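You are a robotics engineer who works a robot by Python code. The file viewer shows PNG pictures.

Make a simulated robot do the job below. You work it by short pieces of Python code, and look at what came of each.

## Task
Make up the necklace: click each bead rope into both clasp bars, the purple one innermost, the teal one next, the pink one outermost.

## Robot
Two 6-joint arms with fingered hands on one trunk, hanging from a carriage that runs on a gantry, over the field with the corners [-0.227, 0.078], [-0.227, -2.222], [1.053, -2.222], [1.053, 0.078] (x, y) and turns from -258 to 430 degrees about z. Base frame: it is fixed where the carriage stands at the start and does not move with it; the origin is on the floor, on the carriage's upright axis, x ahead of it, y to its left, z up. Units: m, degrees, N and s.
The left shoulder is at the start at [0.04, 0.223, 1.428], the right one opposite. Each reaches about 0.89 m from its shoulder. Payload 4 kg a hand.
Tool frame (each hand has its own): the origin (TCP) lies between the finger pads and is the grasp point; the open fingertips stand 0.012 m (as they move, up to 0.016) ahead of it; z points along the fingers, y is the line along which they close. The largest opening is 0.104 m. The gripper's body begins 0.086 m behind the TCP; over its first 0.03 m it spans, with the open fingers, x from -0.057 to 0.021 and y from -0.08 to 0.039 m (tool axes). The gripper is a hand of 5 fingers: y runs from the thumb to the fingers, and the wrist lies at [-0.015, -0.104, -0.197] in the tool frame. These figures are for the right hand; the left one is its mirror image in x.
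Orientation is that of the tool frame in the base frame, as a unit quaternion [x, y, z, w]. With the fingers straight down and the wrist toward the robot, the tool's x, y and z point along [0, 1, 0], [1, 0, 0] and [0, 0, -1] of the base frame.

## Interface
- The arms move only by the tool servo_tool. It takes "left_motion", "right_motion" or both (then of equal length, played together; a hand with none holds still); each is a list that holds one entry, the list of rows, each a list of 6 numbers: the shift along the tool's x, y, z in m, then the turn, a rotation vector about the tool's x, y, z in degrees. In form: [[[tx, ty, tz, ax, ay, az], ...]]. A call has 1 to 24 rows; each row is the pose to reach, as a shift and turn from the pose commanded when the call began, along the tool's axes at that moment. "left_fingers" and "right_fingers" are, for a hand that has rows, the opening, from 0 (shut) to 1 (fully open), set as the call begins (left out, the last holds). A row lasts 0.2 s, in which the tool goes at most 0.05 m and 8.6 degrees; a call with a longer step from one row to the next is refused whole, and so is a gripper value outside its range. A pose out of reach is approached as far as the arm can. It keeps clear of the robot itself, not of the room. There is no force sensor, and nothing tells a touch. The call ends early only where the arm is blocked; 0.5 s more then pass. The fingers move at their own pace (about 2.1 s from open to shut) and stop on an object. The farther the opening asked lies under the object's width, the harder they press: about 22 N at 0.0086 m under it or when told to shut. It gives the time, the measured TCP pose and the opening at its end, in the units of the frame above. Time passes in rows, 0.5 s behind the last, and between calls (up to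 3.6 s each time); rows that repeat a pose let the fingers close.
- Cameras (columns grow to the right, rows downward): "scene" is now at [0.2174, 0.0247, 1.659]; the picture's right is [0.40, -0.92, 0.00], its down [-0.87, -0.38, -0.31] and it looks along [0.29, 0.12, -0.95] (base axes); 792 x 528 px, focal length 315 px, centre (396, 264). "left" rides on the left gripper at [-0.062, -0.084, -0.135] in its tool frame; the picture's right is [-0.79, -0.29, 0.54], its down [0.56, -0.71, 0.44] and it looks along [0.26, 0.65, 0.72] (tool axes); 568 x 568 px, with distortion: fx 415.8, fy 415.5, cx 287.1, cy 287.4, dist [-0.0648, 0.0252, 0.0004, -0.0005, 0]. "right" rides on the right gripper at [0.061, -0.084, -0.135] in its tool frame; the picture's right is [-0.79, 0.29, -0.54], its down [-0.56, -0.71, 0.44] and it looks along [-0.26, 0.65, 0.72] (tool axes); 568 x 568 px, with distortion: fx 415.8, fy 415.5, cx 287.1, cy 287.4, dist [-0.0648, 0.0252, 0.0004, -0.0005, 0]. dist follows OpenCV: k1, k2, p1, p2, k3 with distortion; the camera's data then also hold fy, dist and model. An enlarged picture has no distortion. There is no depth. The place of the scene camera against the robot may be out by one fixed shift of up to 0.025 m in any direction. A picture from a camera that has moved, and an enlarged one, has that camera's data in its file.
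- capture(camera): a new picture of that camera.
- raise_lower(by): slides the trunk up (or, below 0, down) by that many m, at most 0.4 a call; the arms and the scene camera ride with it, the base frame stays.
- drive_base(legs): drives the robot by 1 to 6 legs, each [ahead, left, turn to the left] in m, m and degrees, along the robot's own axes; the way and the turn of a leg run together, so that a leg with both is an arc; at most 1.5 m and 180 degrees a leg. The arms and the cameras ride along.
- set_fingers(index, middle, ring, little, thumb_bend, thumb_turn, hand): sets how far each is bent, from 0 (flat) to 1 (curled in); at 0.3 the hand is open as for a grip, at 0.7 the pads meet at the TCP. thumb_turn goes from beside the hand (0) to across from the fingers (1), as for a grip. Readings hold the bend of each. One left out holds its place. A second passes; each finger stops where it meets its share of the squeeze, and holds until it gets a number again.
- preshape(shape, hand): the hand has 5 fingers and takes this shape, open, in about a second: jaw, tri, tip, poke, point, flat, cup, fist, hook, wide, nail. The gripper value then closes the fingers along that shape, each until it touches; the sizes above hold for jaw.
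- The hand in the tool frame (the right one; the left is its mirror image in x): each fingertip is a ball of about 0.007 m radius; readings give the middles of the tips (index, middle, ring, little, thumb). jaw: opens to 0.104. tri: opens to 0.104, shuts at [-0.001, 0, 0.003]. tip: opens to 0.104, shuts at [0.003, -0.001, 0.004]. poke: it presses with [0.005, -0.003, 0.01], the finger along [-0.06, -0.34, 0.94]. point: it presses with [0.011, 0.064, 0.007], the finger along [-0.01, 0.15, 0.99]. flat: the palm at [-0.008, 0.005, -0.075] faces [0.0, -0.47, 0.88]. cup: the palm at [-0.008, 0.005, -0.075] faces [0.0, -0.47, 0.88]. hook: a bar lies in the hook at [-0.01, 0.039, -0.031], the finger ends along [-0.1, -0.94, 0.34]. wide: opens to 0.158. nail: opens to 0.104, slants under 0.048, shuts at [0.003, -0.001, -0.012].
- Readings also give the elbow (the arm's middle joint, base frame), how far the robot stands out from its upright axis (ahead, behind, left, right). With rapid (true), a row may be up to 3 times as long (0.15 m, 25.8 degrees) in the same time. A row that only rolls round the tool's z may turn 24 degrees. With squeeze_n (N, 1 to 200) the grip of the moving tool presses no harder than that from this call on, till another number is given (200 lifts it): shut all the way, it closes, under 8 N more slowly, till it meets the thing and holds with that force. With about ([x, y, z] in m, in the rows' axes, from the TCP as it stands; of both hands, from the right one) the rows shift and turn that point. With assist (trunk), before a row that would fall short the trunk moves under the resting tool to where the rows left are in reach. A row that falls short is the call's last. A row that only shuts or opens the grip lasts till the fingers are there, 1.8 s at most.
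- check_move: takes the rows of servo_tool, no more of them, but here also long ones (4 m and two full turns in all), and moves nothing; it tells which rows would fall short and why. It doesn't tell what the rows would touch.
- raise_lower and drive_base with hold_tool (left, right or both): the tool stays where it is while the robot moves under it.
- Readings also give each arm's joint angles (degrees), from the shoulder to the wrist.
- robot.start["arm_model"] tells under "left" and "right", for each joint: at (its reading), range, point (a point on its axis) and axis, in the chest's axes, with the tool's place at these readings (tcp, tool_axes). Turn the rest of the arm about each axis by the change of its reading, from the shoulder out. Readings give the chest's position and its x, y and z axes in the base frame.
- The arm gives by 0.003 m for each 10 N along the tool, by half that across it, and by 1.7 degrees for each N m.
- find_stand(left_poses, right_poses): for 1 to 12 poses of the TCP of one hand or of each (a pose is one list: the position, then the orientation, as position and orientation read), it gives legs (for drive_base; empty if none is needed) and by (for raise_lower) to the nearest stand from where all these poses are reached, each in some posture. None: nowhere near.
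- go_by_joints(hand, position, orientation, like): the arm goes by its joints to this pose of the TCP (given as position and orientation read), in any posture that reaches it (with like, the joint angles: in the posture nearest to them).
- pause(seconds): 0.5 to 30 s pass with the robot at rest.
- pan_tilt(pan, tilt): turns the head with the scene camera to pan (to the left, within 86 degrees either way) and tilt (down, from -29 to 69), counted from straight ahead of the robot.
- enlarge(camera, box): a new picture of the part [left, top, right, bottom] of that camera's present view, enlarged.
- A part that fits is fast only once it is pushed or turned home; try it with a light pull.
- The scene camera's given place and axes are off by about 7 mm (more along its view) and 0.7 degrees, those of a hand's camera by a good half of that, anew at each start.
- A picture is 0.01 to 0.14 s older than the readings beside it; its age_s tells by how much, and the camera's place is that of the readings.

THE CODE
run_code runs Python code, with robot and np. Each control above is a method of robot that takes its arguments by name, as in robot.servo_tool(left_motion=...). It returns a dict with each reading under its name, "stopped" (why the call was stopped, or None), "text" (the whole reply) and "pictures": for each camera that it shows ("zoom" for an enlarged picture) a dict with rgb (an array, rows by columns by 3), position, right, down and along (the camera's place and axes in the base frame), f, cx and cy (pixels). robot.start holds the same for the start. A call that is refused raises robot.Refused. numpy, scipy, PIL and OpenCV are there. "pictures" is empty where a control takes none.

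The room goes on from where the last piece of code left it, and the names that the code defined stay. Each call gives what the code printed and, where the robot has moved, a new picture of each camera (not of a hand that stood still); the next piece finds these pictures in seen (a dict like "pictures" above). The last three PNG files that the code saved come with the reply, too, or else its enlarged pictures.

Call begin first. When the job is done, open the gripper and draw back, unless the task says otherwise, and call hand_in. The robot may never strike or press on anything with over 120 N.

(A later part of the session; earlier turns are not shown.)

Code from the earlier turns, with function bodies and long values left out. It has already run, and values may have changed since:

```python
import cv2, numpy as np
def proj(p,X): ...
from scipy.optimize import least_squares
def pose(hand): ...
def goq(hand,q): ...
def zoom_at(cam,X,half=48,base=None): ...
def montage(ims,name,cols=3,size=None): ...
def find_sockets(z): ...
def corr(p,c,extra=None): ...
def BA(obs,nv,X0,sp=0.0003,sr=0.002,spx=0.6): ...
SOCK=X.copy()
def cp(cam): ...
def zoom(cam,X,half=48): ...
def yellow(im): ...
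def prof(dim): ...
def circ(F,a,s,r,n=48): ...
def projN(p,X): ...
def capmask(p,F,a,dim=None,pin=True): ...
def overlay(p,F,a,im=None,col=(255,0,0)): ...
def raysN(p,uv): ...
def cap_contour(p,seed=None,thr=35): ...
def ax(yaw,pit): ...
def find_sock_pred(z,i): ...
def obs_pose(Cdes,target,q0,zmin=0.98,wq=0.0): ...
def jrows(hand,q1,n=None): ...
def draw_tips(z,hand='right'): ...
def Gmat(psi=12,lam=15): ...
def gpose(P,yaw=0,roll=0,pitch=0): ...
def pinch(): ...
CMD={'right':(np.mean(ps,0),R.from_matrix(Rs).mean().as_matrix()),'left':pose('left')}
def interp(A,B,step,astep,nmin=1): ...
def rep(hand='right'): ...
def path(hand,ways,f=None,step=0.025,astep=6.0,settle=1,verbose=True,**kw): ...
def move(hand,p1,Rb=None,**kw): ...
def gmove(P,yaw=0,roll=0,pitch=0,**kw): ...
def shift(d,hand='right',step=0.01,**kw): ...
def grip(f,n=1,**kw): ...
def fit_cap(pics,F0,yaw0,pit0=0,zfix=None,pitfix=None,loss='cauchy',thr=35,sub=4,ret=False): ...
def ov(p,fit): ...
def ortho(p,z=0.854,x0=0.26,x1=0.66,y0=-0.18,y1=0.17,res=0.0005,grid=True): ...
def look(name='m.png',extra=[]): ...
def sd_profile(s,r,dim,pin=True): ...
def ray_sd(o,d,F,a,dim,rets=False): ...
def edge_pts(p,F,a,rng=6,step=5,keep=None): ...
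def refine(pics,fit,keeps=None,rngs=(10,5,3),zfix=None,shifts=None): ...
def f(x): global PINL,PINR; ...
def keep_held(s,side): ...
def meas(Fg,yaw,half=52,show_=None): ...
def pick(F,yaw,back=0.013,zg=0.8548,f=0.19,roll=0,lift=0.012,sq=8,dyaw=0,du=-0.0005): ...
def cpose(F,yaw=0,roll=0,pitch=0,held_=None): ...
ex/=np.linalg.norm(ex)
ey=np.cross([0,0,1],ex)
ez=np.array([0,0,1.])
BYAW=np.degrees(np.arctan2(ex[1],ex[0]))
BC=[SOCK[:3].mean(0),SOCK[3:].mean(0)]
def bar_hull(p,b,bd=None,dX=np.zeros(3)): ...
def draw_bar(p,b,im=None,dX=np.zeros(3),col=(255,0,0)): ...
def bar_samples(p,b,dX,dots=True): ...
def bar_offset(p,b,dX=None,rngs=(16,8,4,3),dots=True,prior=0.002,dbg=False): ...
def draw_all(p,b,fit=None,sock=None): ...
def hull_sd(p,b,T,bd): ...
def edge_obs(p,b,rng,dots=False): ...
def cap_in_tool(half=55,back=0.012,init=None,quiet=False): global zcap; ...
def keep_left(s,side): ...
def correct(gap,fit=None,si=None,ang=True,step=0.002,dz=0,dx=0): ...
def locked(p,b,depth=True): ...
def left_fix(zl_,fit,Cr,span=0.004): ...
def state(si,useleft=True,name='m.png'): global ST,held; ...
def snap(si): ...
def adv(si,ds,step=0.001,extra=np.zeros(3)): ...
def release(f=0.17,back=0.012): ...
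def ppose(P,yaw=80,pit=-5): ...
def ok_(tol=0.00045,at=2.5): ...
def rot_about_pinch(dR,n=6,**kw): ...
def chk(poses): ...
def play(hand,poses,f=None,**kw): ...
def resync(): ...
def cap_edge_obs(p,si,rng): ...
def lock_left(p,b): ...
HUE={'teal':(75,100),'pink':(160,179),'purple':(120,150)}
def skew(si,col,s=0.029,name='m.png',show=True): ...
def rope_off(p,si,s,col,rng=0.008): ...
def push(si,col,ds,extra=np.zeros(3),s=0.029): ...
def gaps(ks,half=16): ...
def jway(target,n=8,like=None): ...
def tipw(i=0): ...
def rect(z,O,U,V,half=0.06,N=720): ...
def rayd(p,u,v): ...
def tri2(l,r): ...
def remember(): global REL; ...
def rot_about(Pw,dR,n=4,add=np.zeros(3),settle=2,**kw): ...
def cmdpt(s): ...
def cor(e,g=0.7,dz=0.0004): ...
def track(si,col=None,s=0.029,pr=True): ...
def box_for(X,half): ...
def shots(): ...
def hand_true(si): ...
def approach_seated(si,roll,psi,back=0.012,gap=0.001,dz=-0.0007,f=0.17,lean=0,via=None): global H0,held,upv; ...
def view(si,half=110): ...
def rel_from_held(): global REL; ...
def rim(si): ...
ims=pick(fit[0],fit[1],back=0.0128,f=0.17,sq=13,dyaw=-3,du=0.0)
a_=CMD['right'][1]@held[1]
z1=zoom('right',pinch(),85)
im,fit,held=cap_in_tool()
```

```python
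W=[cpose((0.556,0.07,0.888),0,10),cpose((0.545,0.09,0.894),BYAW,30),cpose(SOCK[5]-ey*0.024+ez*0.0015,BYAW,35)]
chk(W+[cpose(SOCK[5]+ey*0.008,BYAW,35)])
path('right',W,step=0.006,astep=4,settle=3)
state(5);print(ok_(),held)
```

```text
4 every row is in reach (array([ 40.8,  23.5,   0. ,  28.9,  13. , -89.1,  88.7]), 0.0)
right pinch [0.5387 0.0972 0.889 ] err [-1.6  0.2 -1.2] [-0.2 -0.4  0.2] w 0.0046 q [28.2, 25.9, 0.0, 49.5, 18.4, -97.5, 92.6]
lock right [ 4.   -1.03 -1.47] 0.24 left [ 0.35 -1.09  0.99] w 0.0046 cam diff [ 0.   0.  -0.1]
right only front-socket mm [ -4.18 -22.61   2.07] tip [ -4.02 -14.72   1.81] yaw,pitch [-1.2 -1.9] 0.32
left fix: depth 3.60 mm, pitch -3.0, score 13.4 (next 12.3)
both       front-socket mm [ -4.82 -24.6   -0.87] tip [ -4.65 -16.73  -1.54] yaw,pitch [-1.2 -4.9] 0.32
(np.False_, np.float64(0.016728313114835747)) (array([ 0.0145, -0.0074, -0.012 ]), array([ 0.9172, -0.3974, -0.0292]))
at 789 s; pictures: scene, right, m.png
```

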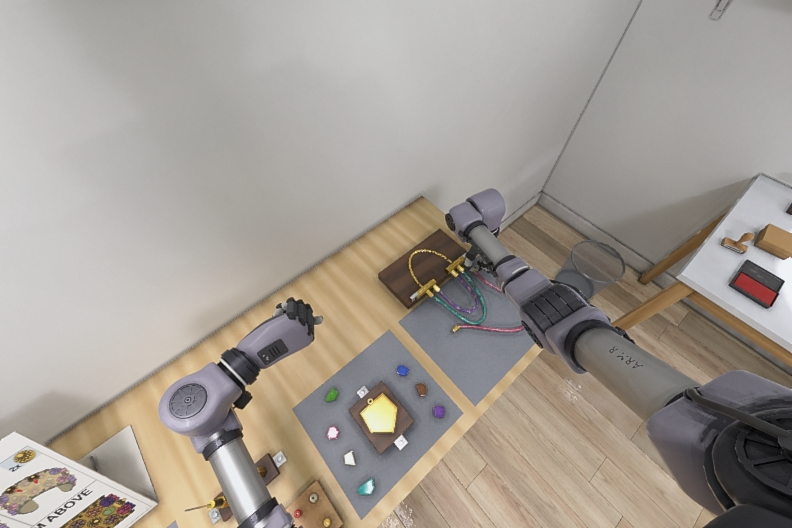

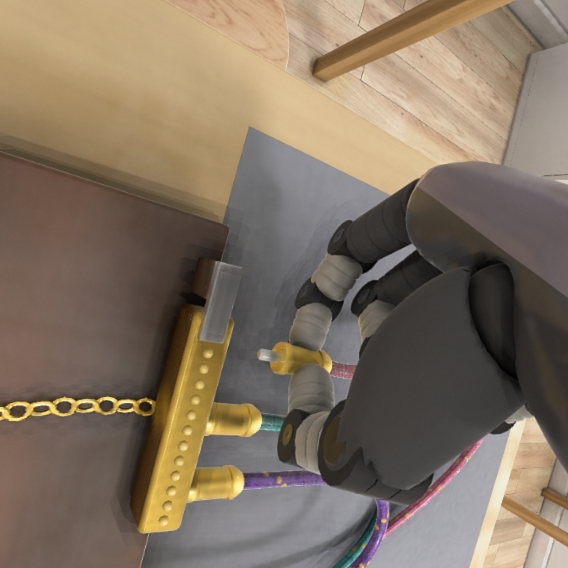

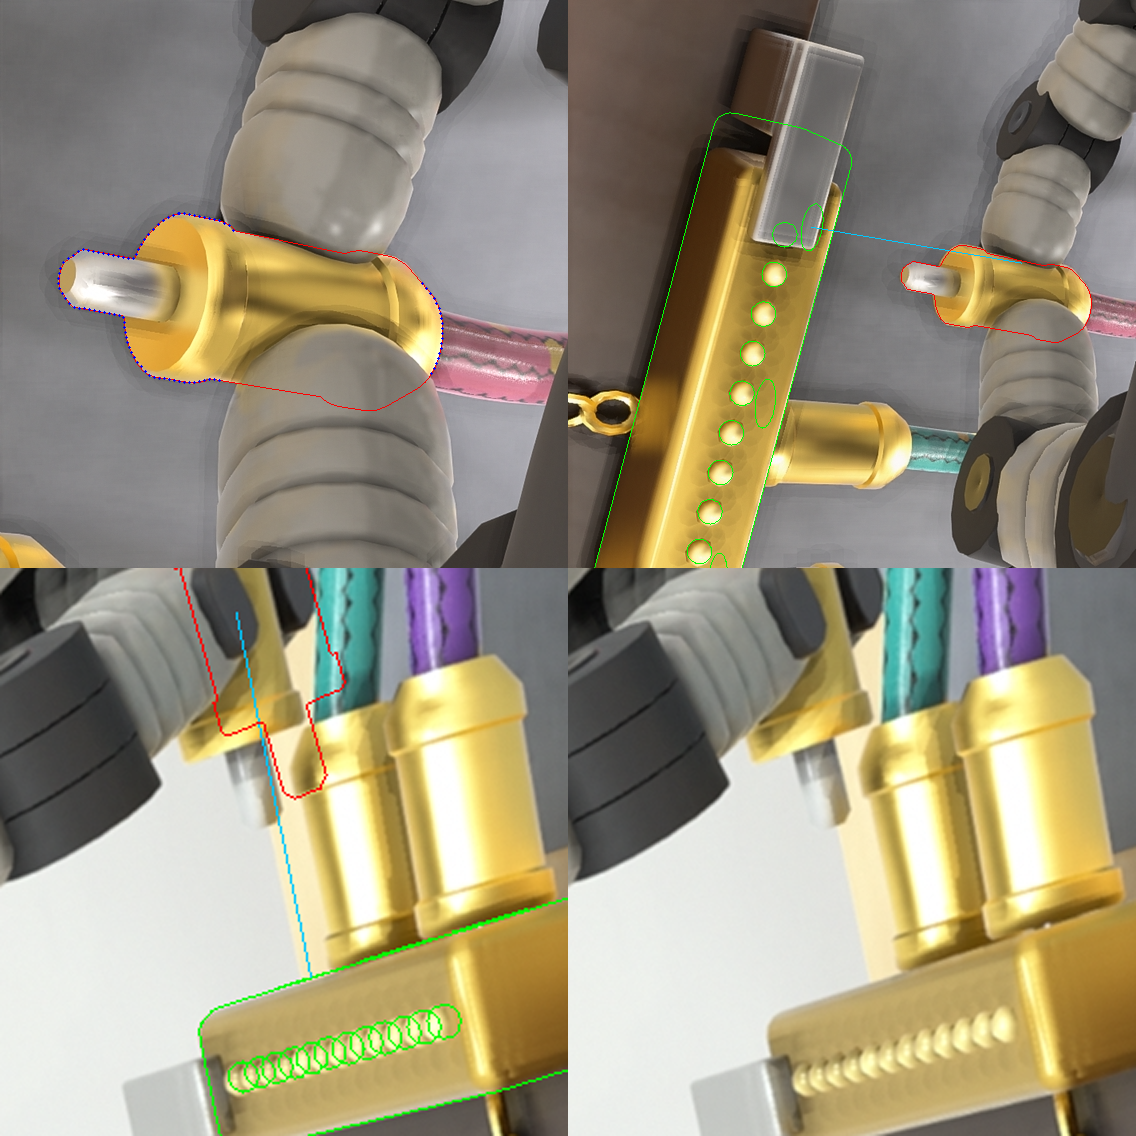

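```python
PRI=np.array([-0.0007,-0.0011,-0.0007])
def locked(p,b,depth=True):
    v=BC[b]-p['position'];v/=np.linalg.norm(v);q=dict(p)
    e1=np.cross(v,ey);e1/=np.linalg.norm(e1);e2=np.cross(v,e1)
    def run(d,rngs,free):
        for rng in rngs:
            q['position']=p['position']-d
            X,N,T=edge_obs(q,b,rng,dots=rng<=8)
            s=least_squares(lambda x:np.r_[((projN(p,X+x)-T)*N).sum(1),np.repeat(((x-PRI)@v)/(0.006 if free else 1e-4),20),(x-PRI)/0.004],d,loss='cauchy',f_scale=max(0.8,rng/4),x_scale=0.001);d=s.x
        return d,int((abs(s.fun[:-23])<1).sum()),float(np.median(abs(s.fun[:-23])))
    c_=[run(PRI+e1*i*0.0012+e2*j*0.0012,(8,5,3),False) for i in(-1,0,1) for j in(-1,0,1)]
    d=max(c_,key=lambda t:t[1]-1e4*(np.linalg.norm(t[0]-PRI)>0.003))[0]
    d,n,res=run(d,(4,3),depth)
    q['position']=p['position']-d;q['dX']=d;q['res']=res;return q
state(5,useleft=False);print(ok_(),held)
```

```text
lock right [-1.   -0.99 -1.46] 0.24 left [0. 0. 0.] w 0.0046 cam diff [0. 0. 0.]
right only front-socket mm [  0.83 -22.57   2.16] tip [  1.   -14.67   1.91] yaw,pitch [-1.2 -1.8] 0.3
(np.False_, np.float64(0.014671048914301777)) (array([ 0.0145, -0.0074, -0.012 ]), array([ 0.9169, -0.398 , -0.0314]))
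at 789 s; pictures: m.png
```

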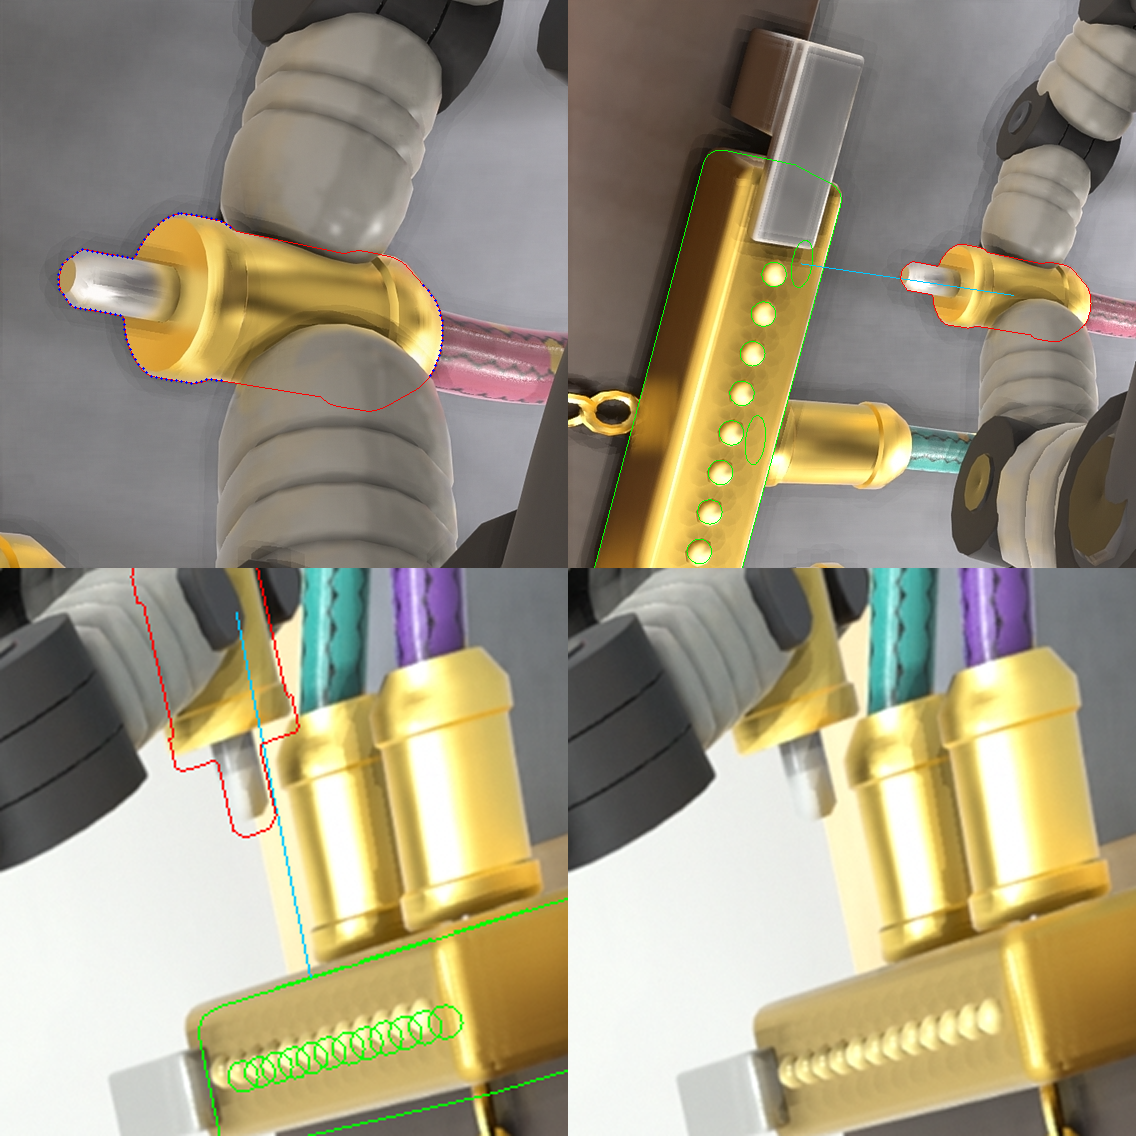

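```python
correct(0.005,dz=0.0005)
state(5,useleft=True);print(ok_(),held)
```

```text
right pinch [0.5395 0.1079 0.887 ] err [-0.3  1.1 -1.1] [-0.2 -0.1  0.3] w 0.0046 q [29.8, 25.5, 0.0, 46.8, 18.0, -94.8, 90.6]
lock right [-0.07 -0.24 -2.53] 0.27 left [ 0.36 -1.15  1.04] w 0.0046 cam diff [0. 0. 0.]
right only front-socket mm [  0.27 -12.84  -0.89] tip [ 0.27 -4.94 -1.03] yaw,pitch [-0. -1.] 0.36
left fix: depth 2.00 mm, pitch +1.5, score 12.3 (next 10.3)
both       front-socket mm [ -0.07 -13.91  -2.55] tip [-0.07 -6.01 -2.48] yaw,pitch [-0.   0.5] 0.36
(np.False_, np.float64(0.00600684898199773)) (array([ 0.0149, -0.0062, -0.0099]), array([ 0.9217, -0.3873, -0.0192]))
at 791 s; pictures: scene, right, m.png
```

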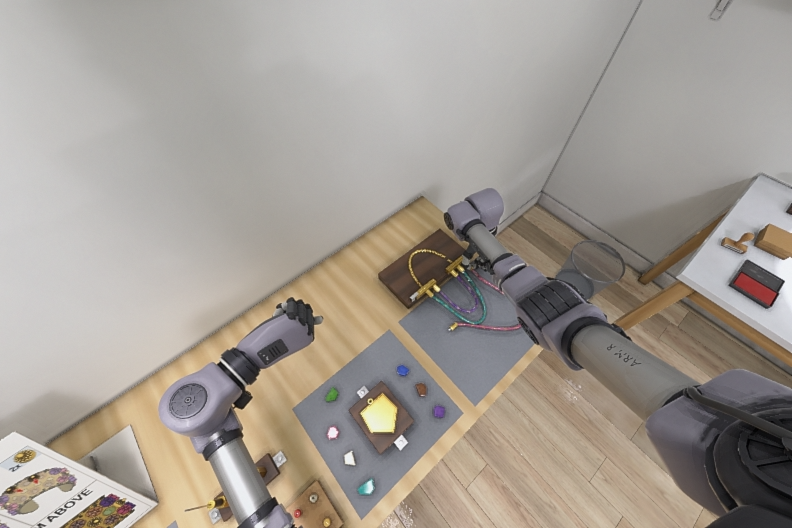

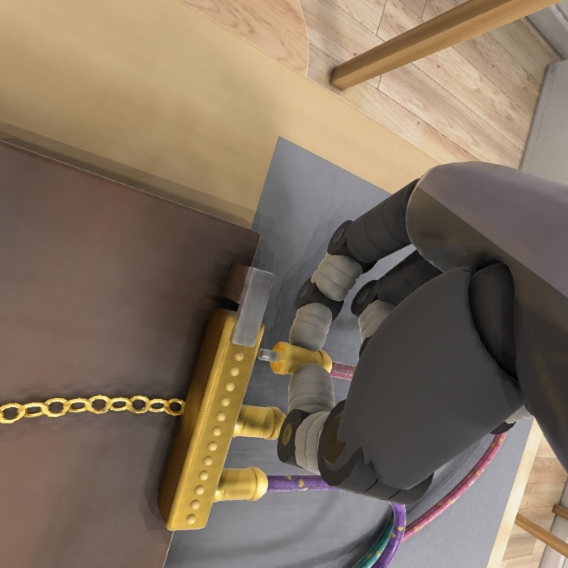

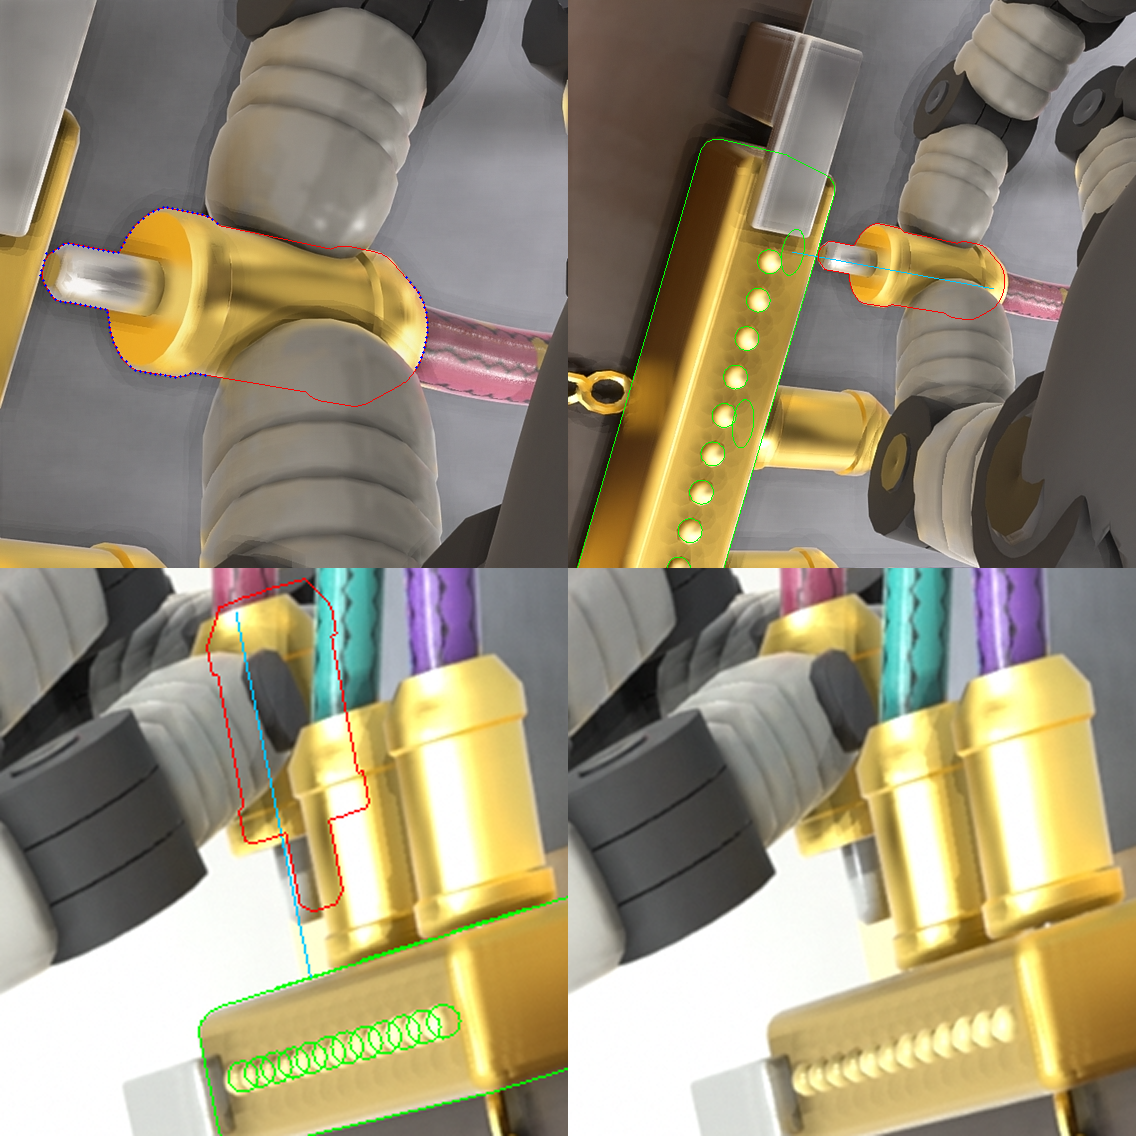

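```python
state(5,useleft=False);remember()
def side(si,s=0.012):
    zl_=lock_left(zoom('left',SOCK[si]-ey*0.014,40),si//3);I=zl_['rgb']
    u,v=np.clip(proj(zl_,SOCK[si]-ey*s).astype(int),142,426);o_=np.array([u-142,v-142])
    I=cv2.resize(I[v-142:v+142,u-142:u+142],None,fx=2,fy=2,interpolation=cv2.INTER_CUBIC);Q=lambda X:tuple(((proj(zl_,X)-o_)*2).astype(int))
    cv2.line(I,Q(SOCK[si]),Q(SOCK[si]-ey*0.035),(255,0,0),1);return I
shift(ey*0.003+ez*0.0013-ex*0.0002,step=0.001,settle=3);e,I0=track(5,'pink',s=0.035);L0=side(5)
shift(ey*0.0005-ex*e[0][0]*0.6+ez*(0.0003-e[0][2])*0.6,step=0.001,settle=3);e,I1=track(5,'pink',s=0.035);L1=side(5)
montage([I0,I1,L0,L1],'m.png',2)
```

```text
lock right [-0.07 -0.22 -2.5 ] 0.28 left [0. 0. 0.] w 0.0046 cam diff [0. 0. 0.]
right only front-socket mm [  0.26 -12.86  -0.91] tip [ 0.26 -4.96 -1.05] yaw,pitch [-0. -1.] 0.36
right pinch [0.5388 0.1098 0.8893] err [-0.8  0.  -0.1] [-0.2 -0.1  0.3] w 0.0046 q [30.5, 25.4, 0.0, 46.2, 17.7, -94.8, 90.5]
   rigid tip [ 0.01 -1.93  1.04] pinch pt [  0.01 -22.62   1.41] lock res 0.24 
right pinch [0.54   0.112  0.8899] err [0.4 1.7 0.9] [-0.2 -0.1  0.3] w 0.0047 q [30.9, 25.3, 0.0, 45.6, 17.6, -94.6, 90.3]
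   rigid tip [ 0.83 -1.44  0.78] pinch pt [  0.83 -22.14   1.15] lock res 0.24 rope off -2.85 w 0.6 n [ 0.98 -0.2 ]
at 793 s; pictures: scene, right, m.png
```

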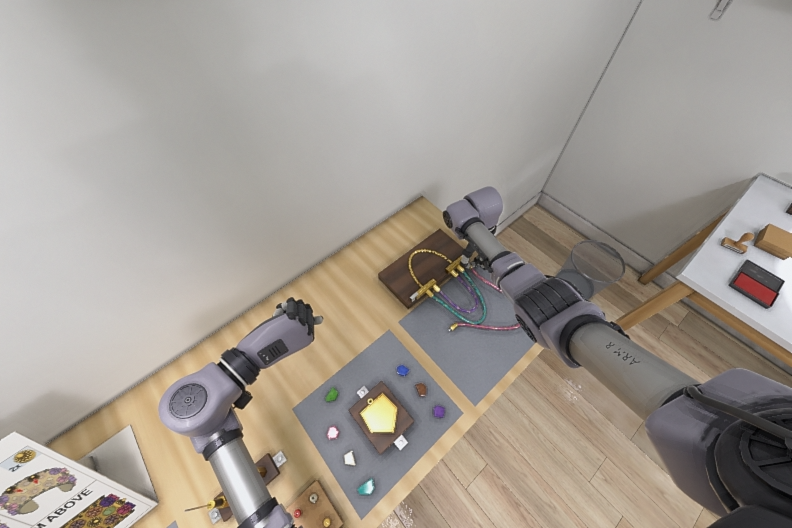

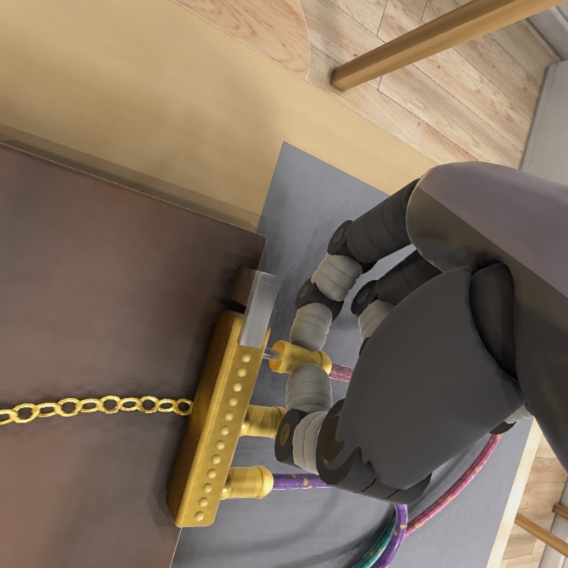

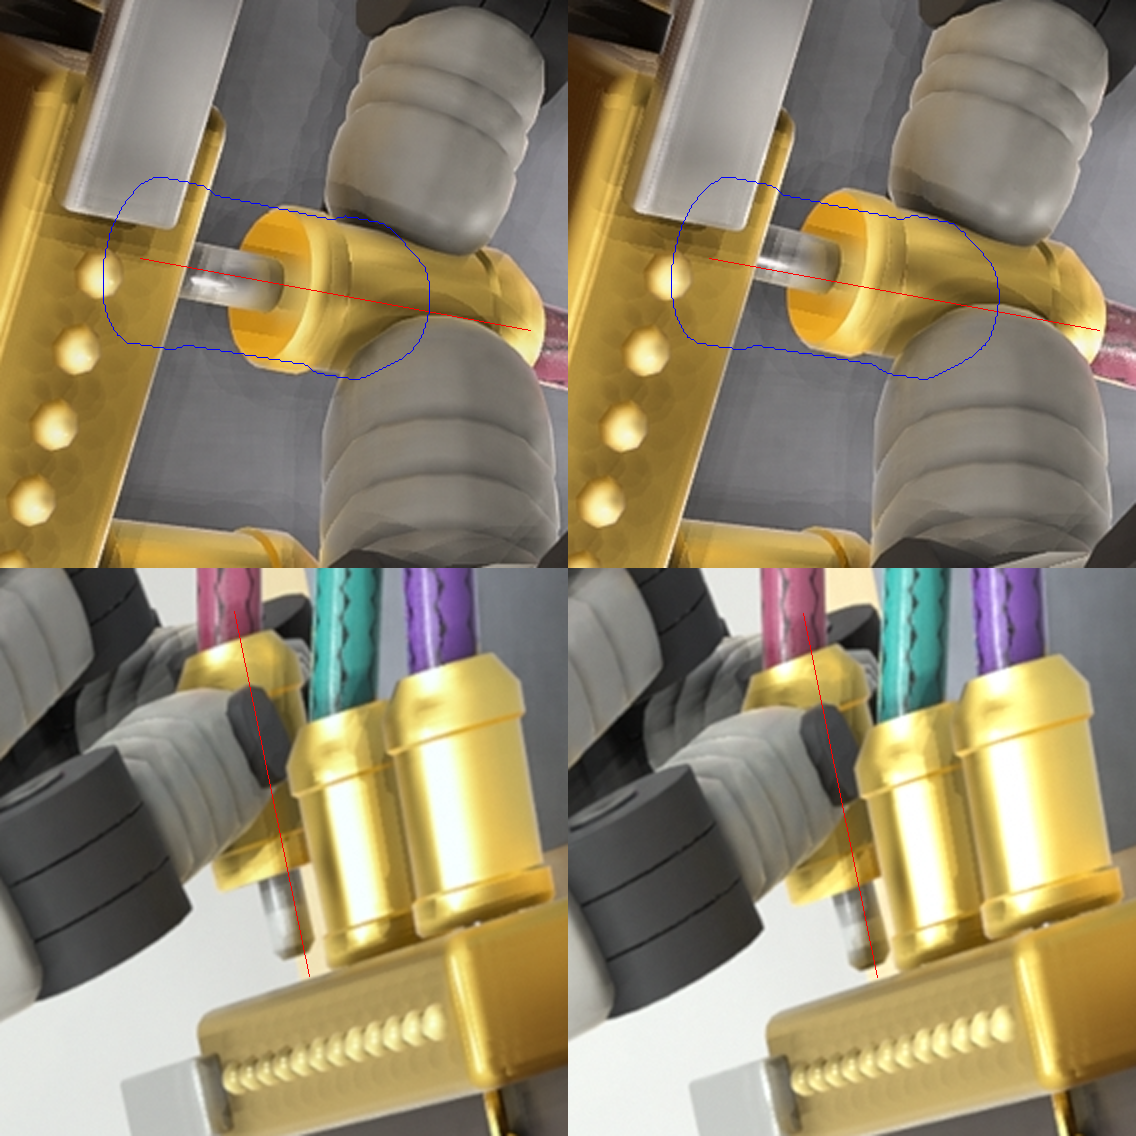

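```python
HUE['pink']=(155,179)
shift(ey*0.0025-ex*0.0008-ez*0.0001,step=0.001,settle=2);e,I0=track(5,'pink',s=0.032);L0=side(5)
shift(ey*0.002+cor(e,0.6,0.0005),step=0.001,settle=2);e,I1=track(5,'pink',s=0.031);L1=side(5)
shift(ey*0.002+cor(e,0.6,0.0005),step=0.001,settle=2);e,I2=track(5,'pink',s=0.03);L2=side(5)
montage([I0,I1,I2,L0,L1,L2],'m.png',3)
```

```text
right pinch [0.5387 0.1127 0.8892] err [-0.1 -0.1  0.3] [-0.2 -0.1  0.3] w 0.0048 q [31.5, 25.1, 0.0, 44.6, 17.2, -94.2, 90.2]
   rigid tip [-0.16  0.98  0.42] pinch pt [ -0.16 -19.71   0.79] lock res 0.21 
right pinch [0.538  0.1146 0.8881] err [-0.9 -0.2 -0.6] [-0.2 -0.1  0.3] w 0.0048 q [32.0, 24.9, 0.0, 43.7, 16.9, -93.8, 90.0]
   rigid tip [-0.02  1.83 -0.44] pinch pt [ -0.02 -18.87  -0.07] lock res 0.29 rope off -3.56 w 0.4 n [ 0.98 -0.2 ]
right pinch [0.539  0.1161 0.8895] err [ 0.1 -0.7  0.5] [-0.2 -0.1  0.3] w 0.0048 q [32.8, 24.8, 0.0, 42.4, 16.5, -93.3, 89.8]
   rigid tip [ 0.04  4.25 -0.5 ] pinch pt [  0.04 -16.45  -0.13] lock res 0.22 rope off -2.74 w 1.3 n [ 0.98 -0.2 ]
at 797 s; pictures: scene, right, m.png
```

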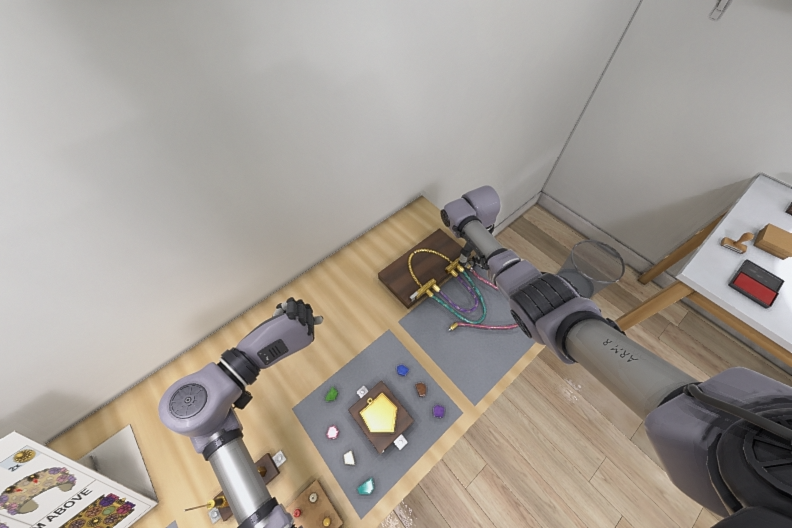

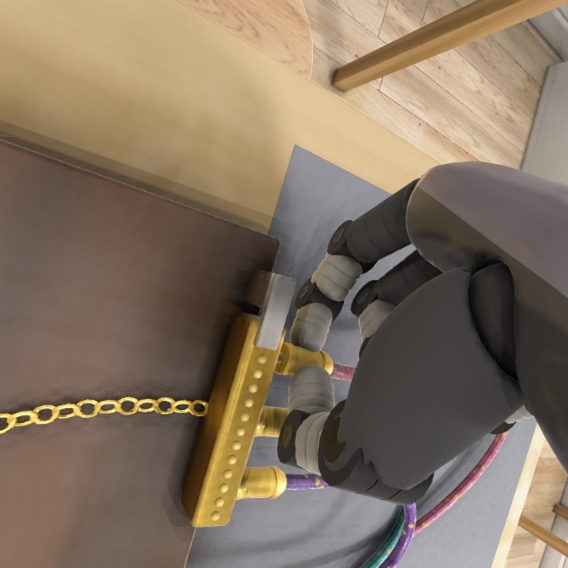

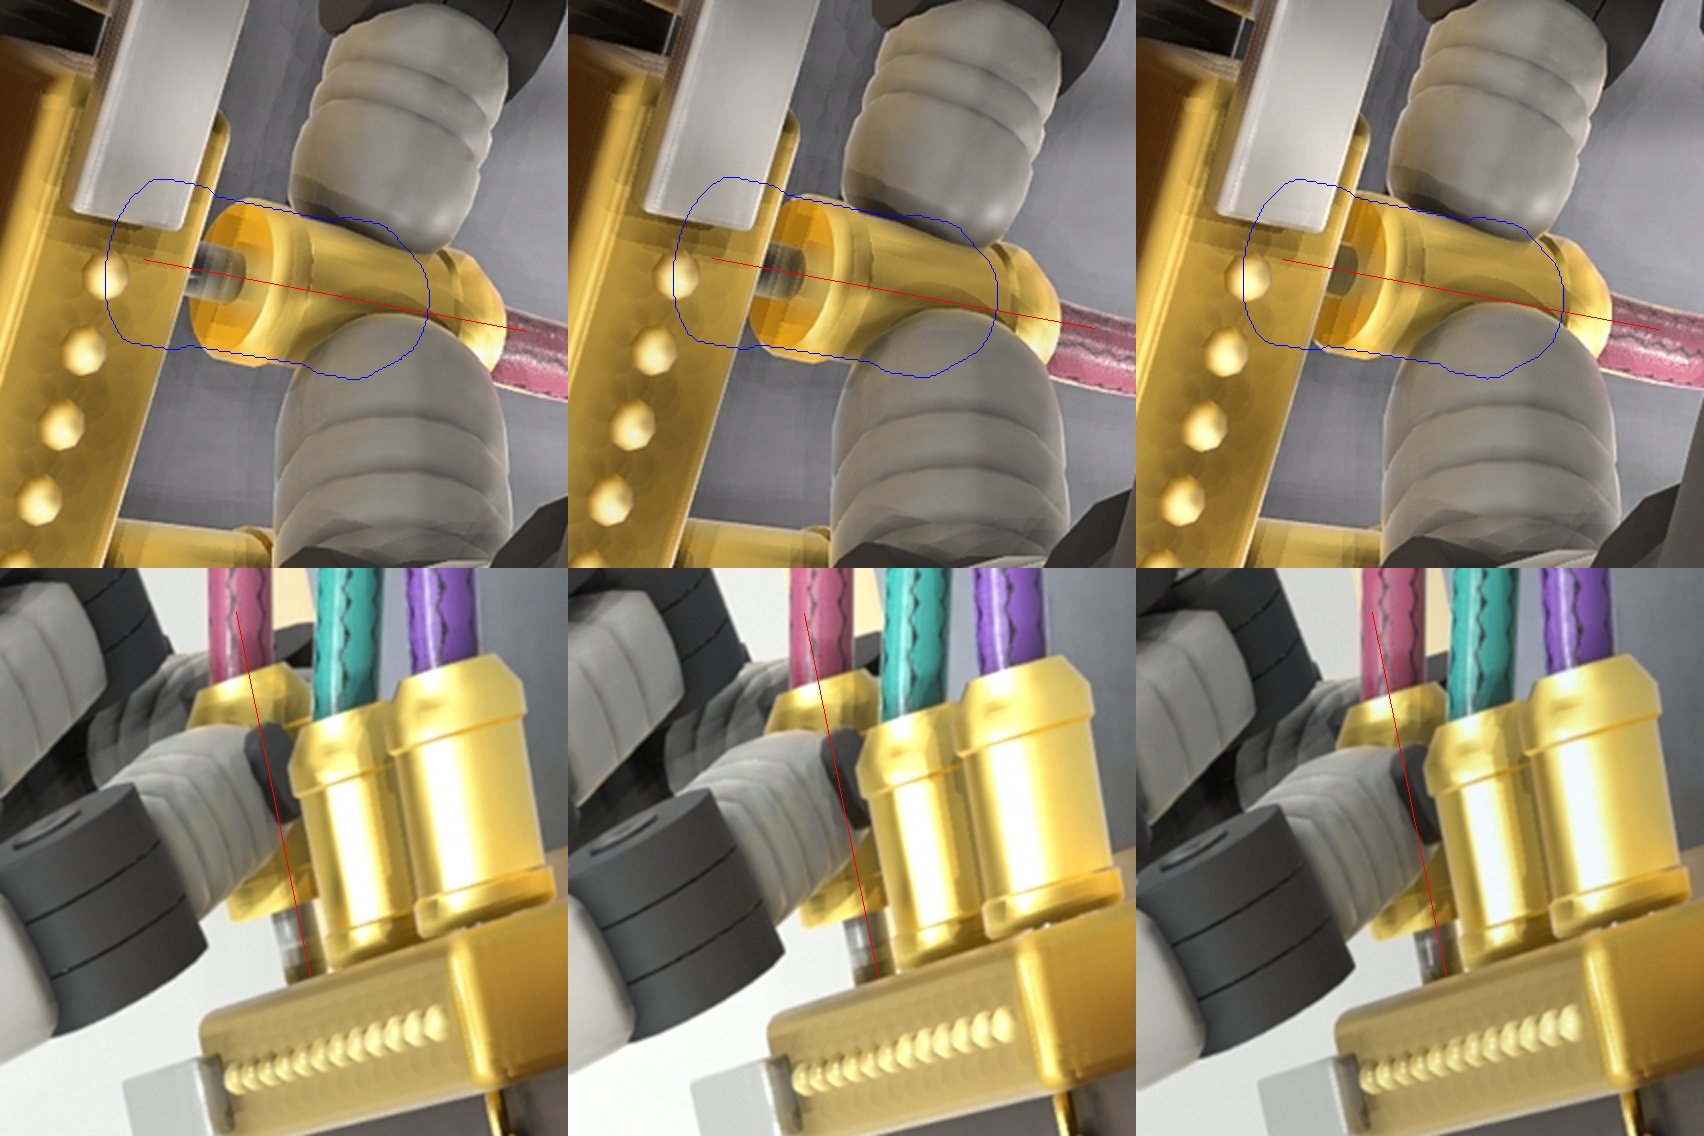

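```python
shift(ey*0.002+ez*0.0008+ex*0.0001,step=0.001,settle=2);e,I0=track(5,'pink',s=0.029);L0=side(5)
shift(ey*0.002+cor(e,0.6,0.0007),step=0.001,settle=2);e,I1=track(5,'pink',s=0.028);L1=side(5)
shift(ey*0.002+cor(e,0.6,0.0007),step=0.001,settle=2);e,I2=track(5,'pink',s=0.028);L2=side(5)
montage([I0,I1,I2,L0,L1,L2],'m.png',3)
```

```text
right pinch [0.5389 0.1175 0.8876] err [-0.1 -1.3 -2.2] [-0.2 -0.1  0.3] w 0.0048 q [33.5, 24.7, 0.0, 41.4, 16.2, -92.9, 89.5]
   rigid tip [ 0.97  5.27 -0.61] pinch pt [  0.97 -15.42  -0.24] lock res 0.22 
right pinch [0.5384 0.1191 0.8884] err [-0.  -1.7 -2. ] [-0.5 -0.2  0.2] w 0.0048 q [33.7, 24.5, 0.0, 41.2, 16.0, -93.0, 89.7]
   rigid tip [-0.52  5.46 -0.01] pinch pt [ -0.55 -15.24   0.47] lock res 0.22 
right pinch [0.5393 0.1213 0.8901] err [ 0.4 -1.5 -0.4] [-0.4 -0.1  0.3] w 0.0047 q [34.5, 24.4, 0.0, 40.1, 15.7, -92.7, 89.4]
   rigid tip [-0.65  8.76  0.99] pinch pt [ -0.66 -11.94   1.42] lock res 0.24 rope off -2.29 w 4.9 n [ 0.98 -0.19]
at 801 s; pictures: scene, right, m.png
```

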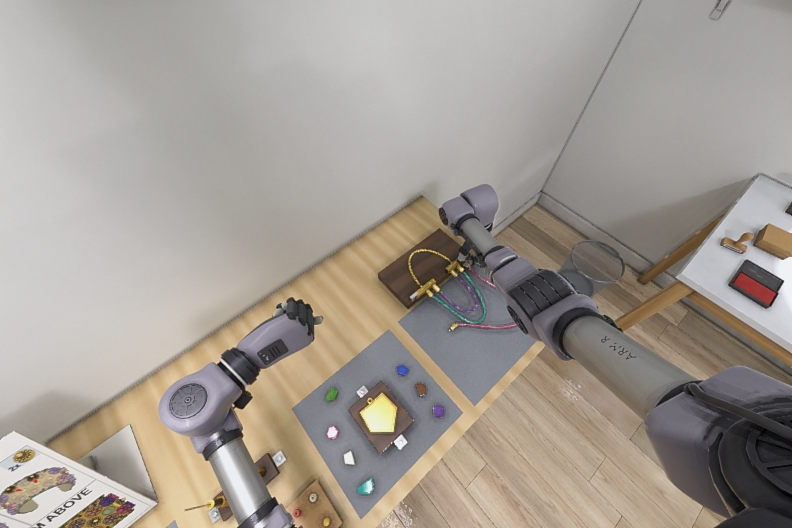

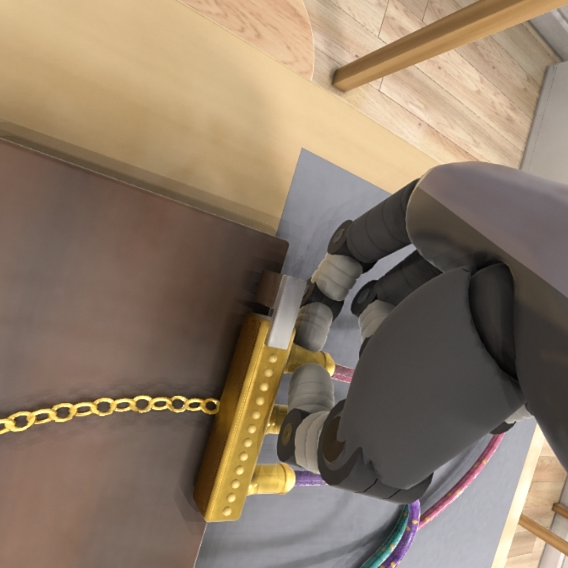

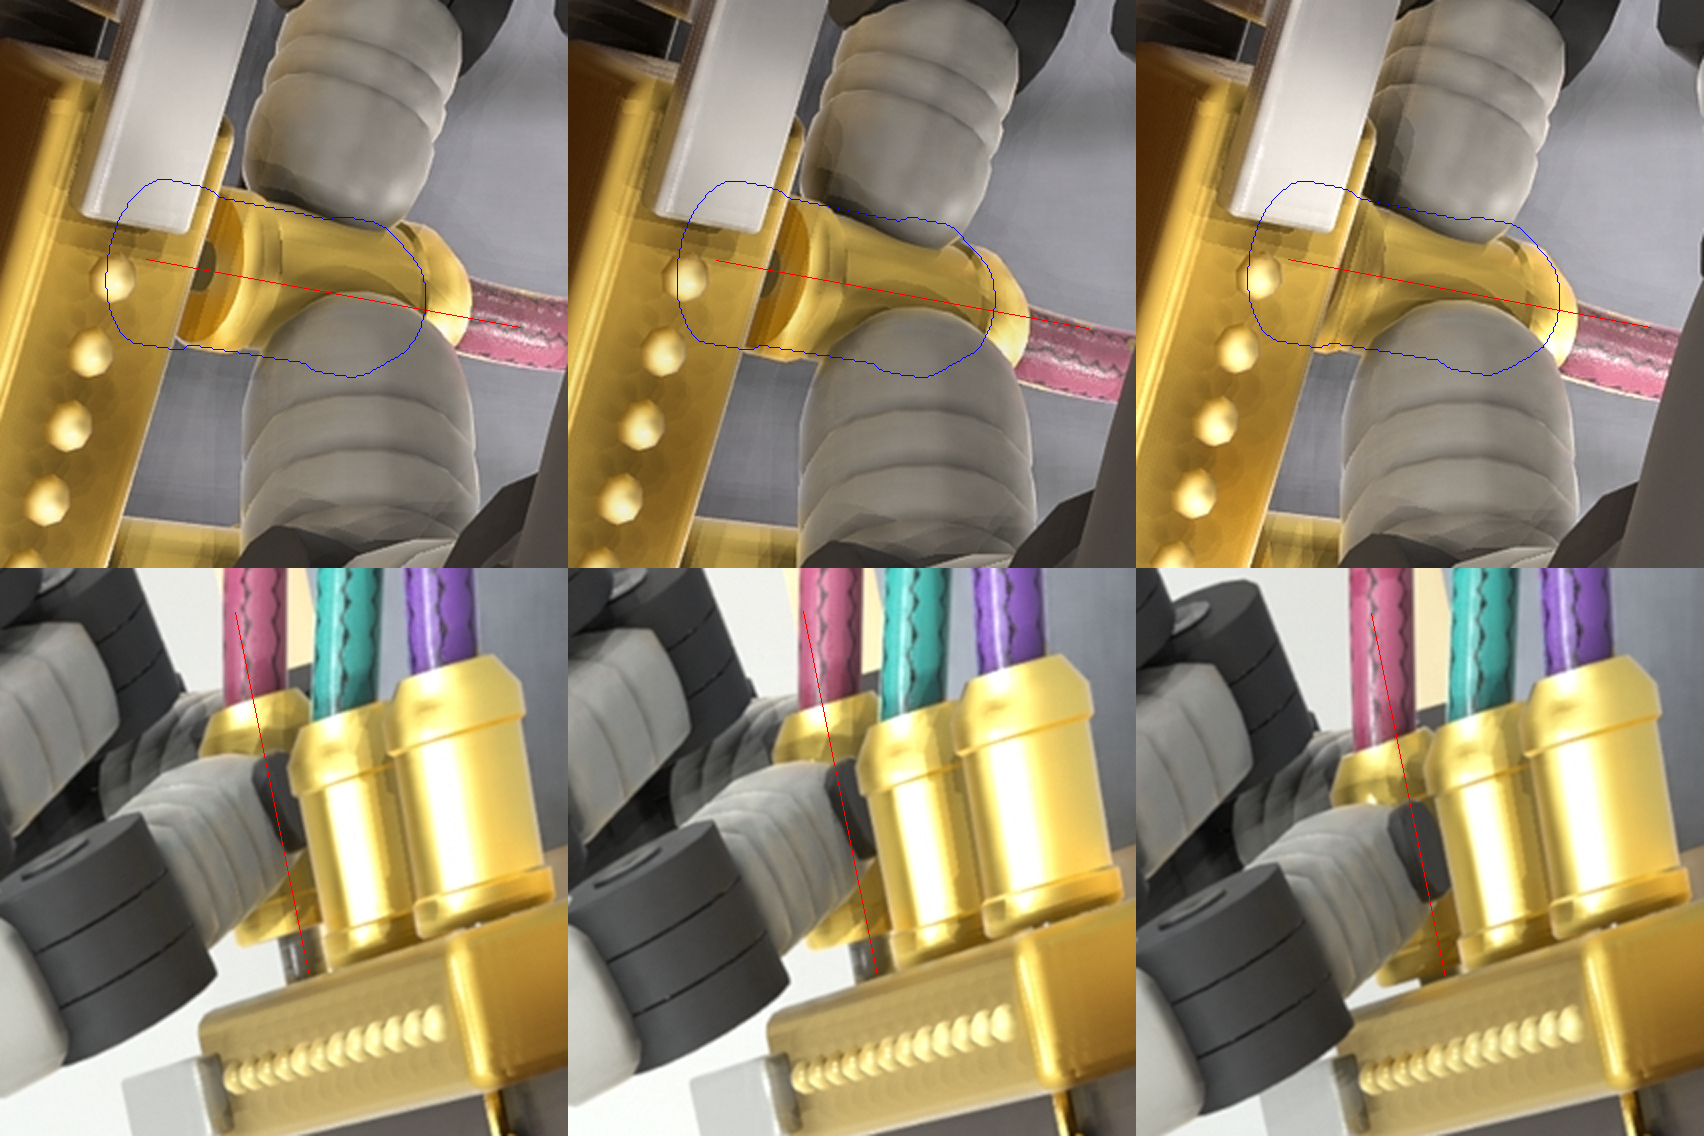

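```python
shift(ey*0.002+ex*0.0009,step=0.001,settle=2);e,I0=track(5,'pink',s=0.028);L0=side(5)
shift(ey*0.002+cor(e,0.5,0.0011)+ex*0.0002,step=0.001,settle=2);e,I1=track(5,'pink',s=0.028);L1=side(5)
shift(-ey*0.0065,step=0.0012,settle=2);e,I2=track(5,'pink',s=0.028);L2=side(5)
montage([I0,I1,I2,L0,L1,L2],'m.png',3)
```

```text
right pinch [0.5396 0.123  0.8897] err [-0.2 -1.8 -0.8] [-0.3 -0.   0.2] w 0.0049 q [35.4, 24.3, 0.0, 38.6, 15.4, -92.1, 89.0]
   rigid tip [ 0.14 10.12  0.54] pinch pt [  0.12 -10.57   0.94] lock res 0.27 rope off -1.12 w 4.8 n [ 0.98 -0.2 ]
right pinch [0.5392 0.1236 0.8897] err [-0.7 -3.2 -0.9] [-0.3 -0.   0.2] w 0.0052 q [36.0, 24.2, 0.0, 37.4, 15.0, -91.5, 88.8]
   rigid tip [ 0.55 11.49 -0.03] pinch pt [ 0.52 -9.2   0.37] lock res 0.26 rope off -0.71 w 5.2 n [ 0.98 -0.21]
right pinch [0.5381 0.122  0.8907] err [-1.8  1.7  0.1] [-0.1 -0.1  0.4] w 0.0053 q [34.0, 24.6, 0.0, 41.0, 16.0, -92.9, 89.4]
   rigid tip [-0.22  8.95  1.92] pinch pt [ -0.18 -11.75   2.24] lock res 0.26 rope off -1.95 w 5.1 n [ 0.98 -0.19]
at 805 s; pictures: scene, m.png
```

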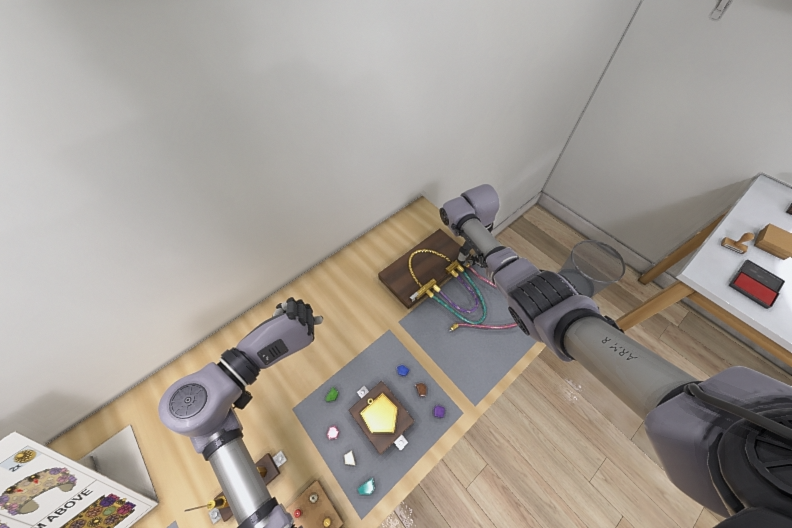

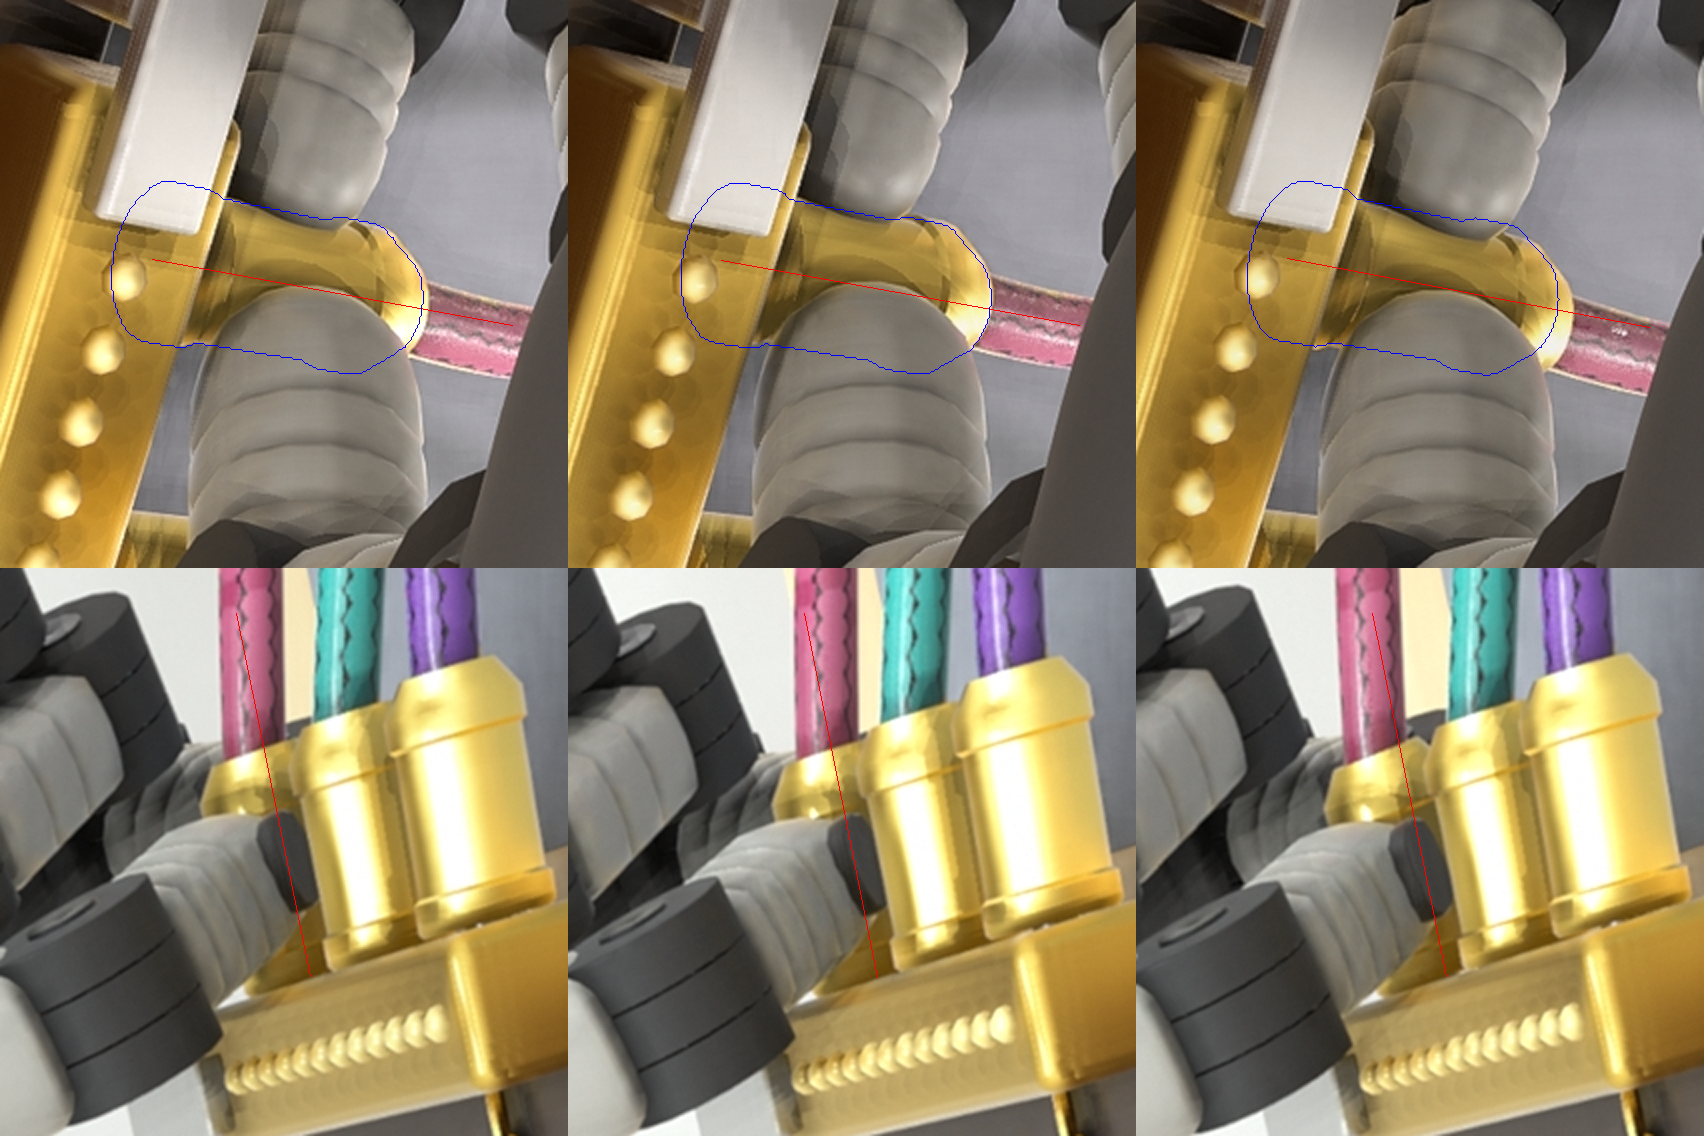

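```python
shift(ey*0.0058+ex*0.0002,step=0.0012,settle=2);e,I0=track(5,'pink',s=0.028)
shift(-ey*0.0035+ex*0.0003-ez*0.0005,step=0.0012,settle=1)
grip(0.17,5)
up=-CMD['right'][1][:,2];p=CMD['right'][0]
path('right',[(p-ey*0.003+up*0.004,None),(p-ey*0.012+up*0.03,None),(p-ey*0.03+up*0.03+ez*0.04,None)],step=0.005)
SEATED=[1,2,3,4,5]
A=gaps([4,2],half=20);montage([I0]+A,'n.png',3);look()
```

```text
right pinch [0.539  0.1222 0.8894] err [-1.1 -3.9 -1.2] [-0.5 -0.   0.3] w 0.0053 q [35.5, 24.3, 0.0, 38.4, 15.3, -92.0, 89.0]
   rigid tip [-0.34 10.24  0.55] pinch pt [ -0.35 -10.46   1.01] lock res 0.25 rope off -1.57 w 5.1 n [ 0.98 -0.2 ]
right pinch [0.5392 0.122  0.8898] err [-1.2 -0.6 -0.3] [-0.3 -0.   0.2] w 0.0053 q [34.7, 24.4, 0.0, 39.6, 15.6, -92.4, 89.2]
right pinch [0.5401 0.1235 0.8912] err [-0.3  0.9  1.1] [-0.3  0.1  0.4] w 0.0206 q [35.0, 24.4, 0.0, 39.4, 15.6, -92.4, 89.1]
  tips [[7.2, 16.0, -12.0], [1.1, -19.3, -12.1]]
right pinch [0.5569 0.0941 0.9552] err [-0.6  0.8  0.6] [-0.2 -0.1  0.3] w 0.0188 q [24.4, 31.7, 0.0, 64.6, 25.2, -107.4, 94.2]
at 813 s; pictures: scene, right, n.png, m.png
```

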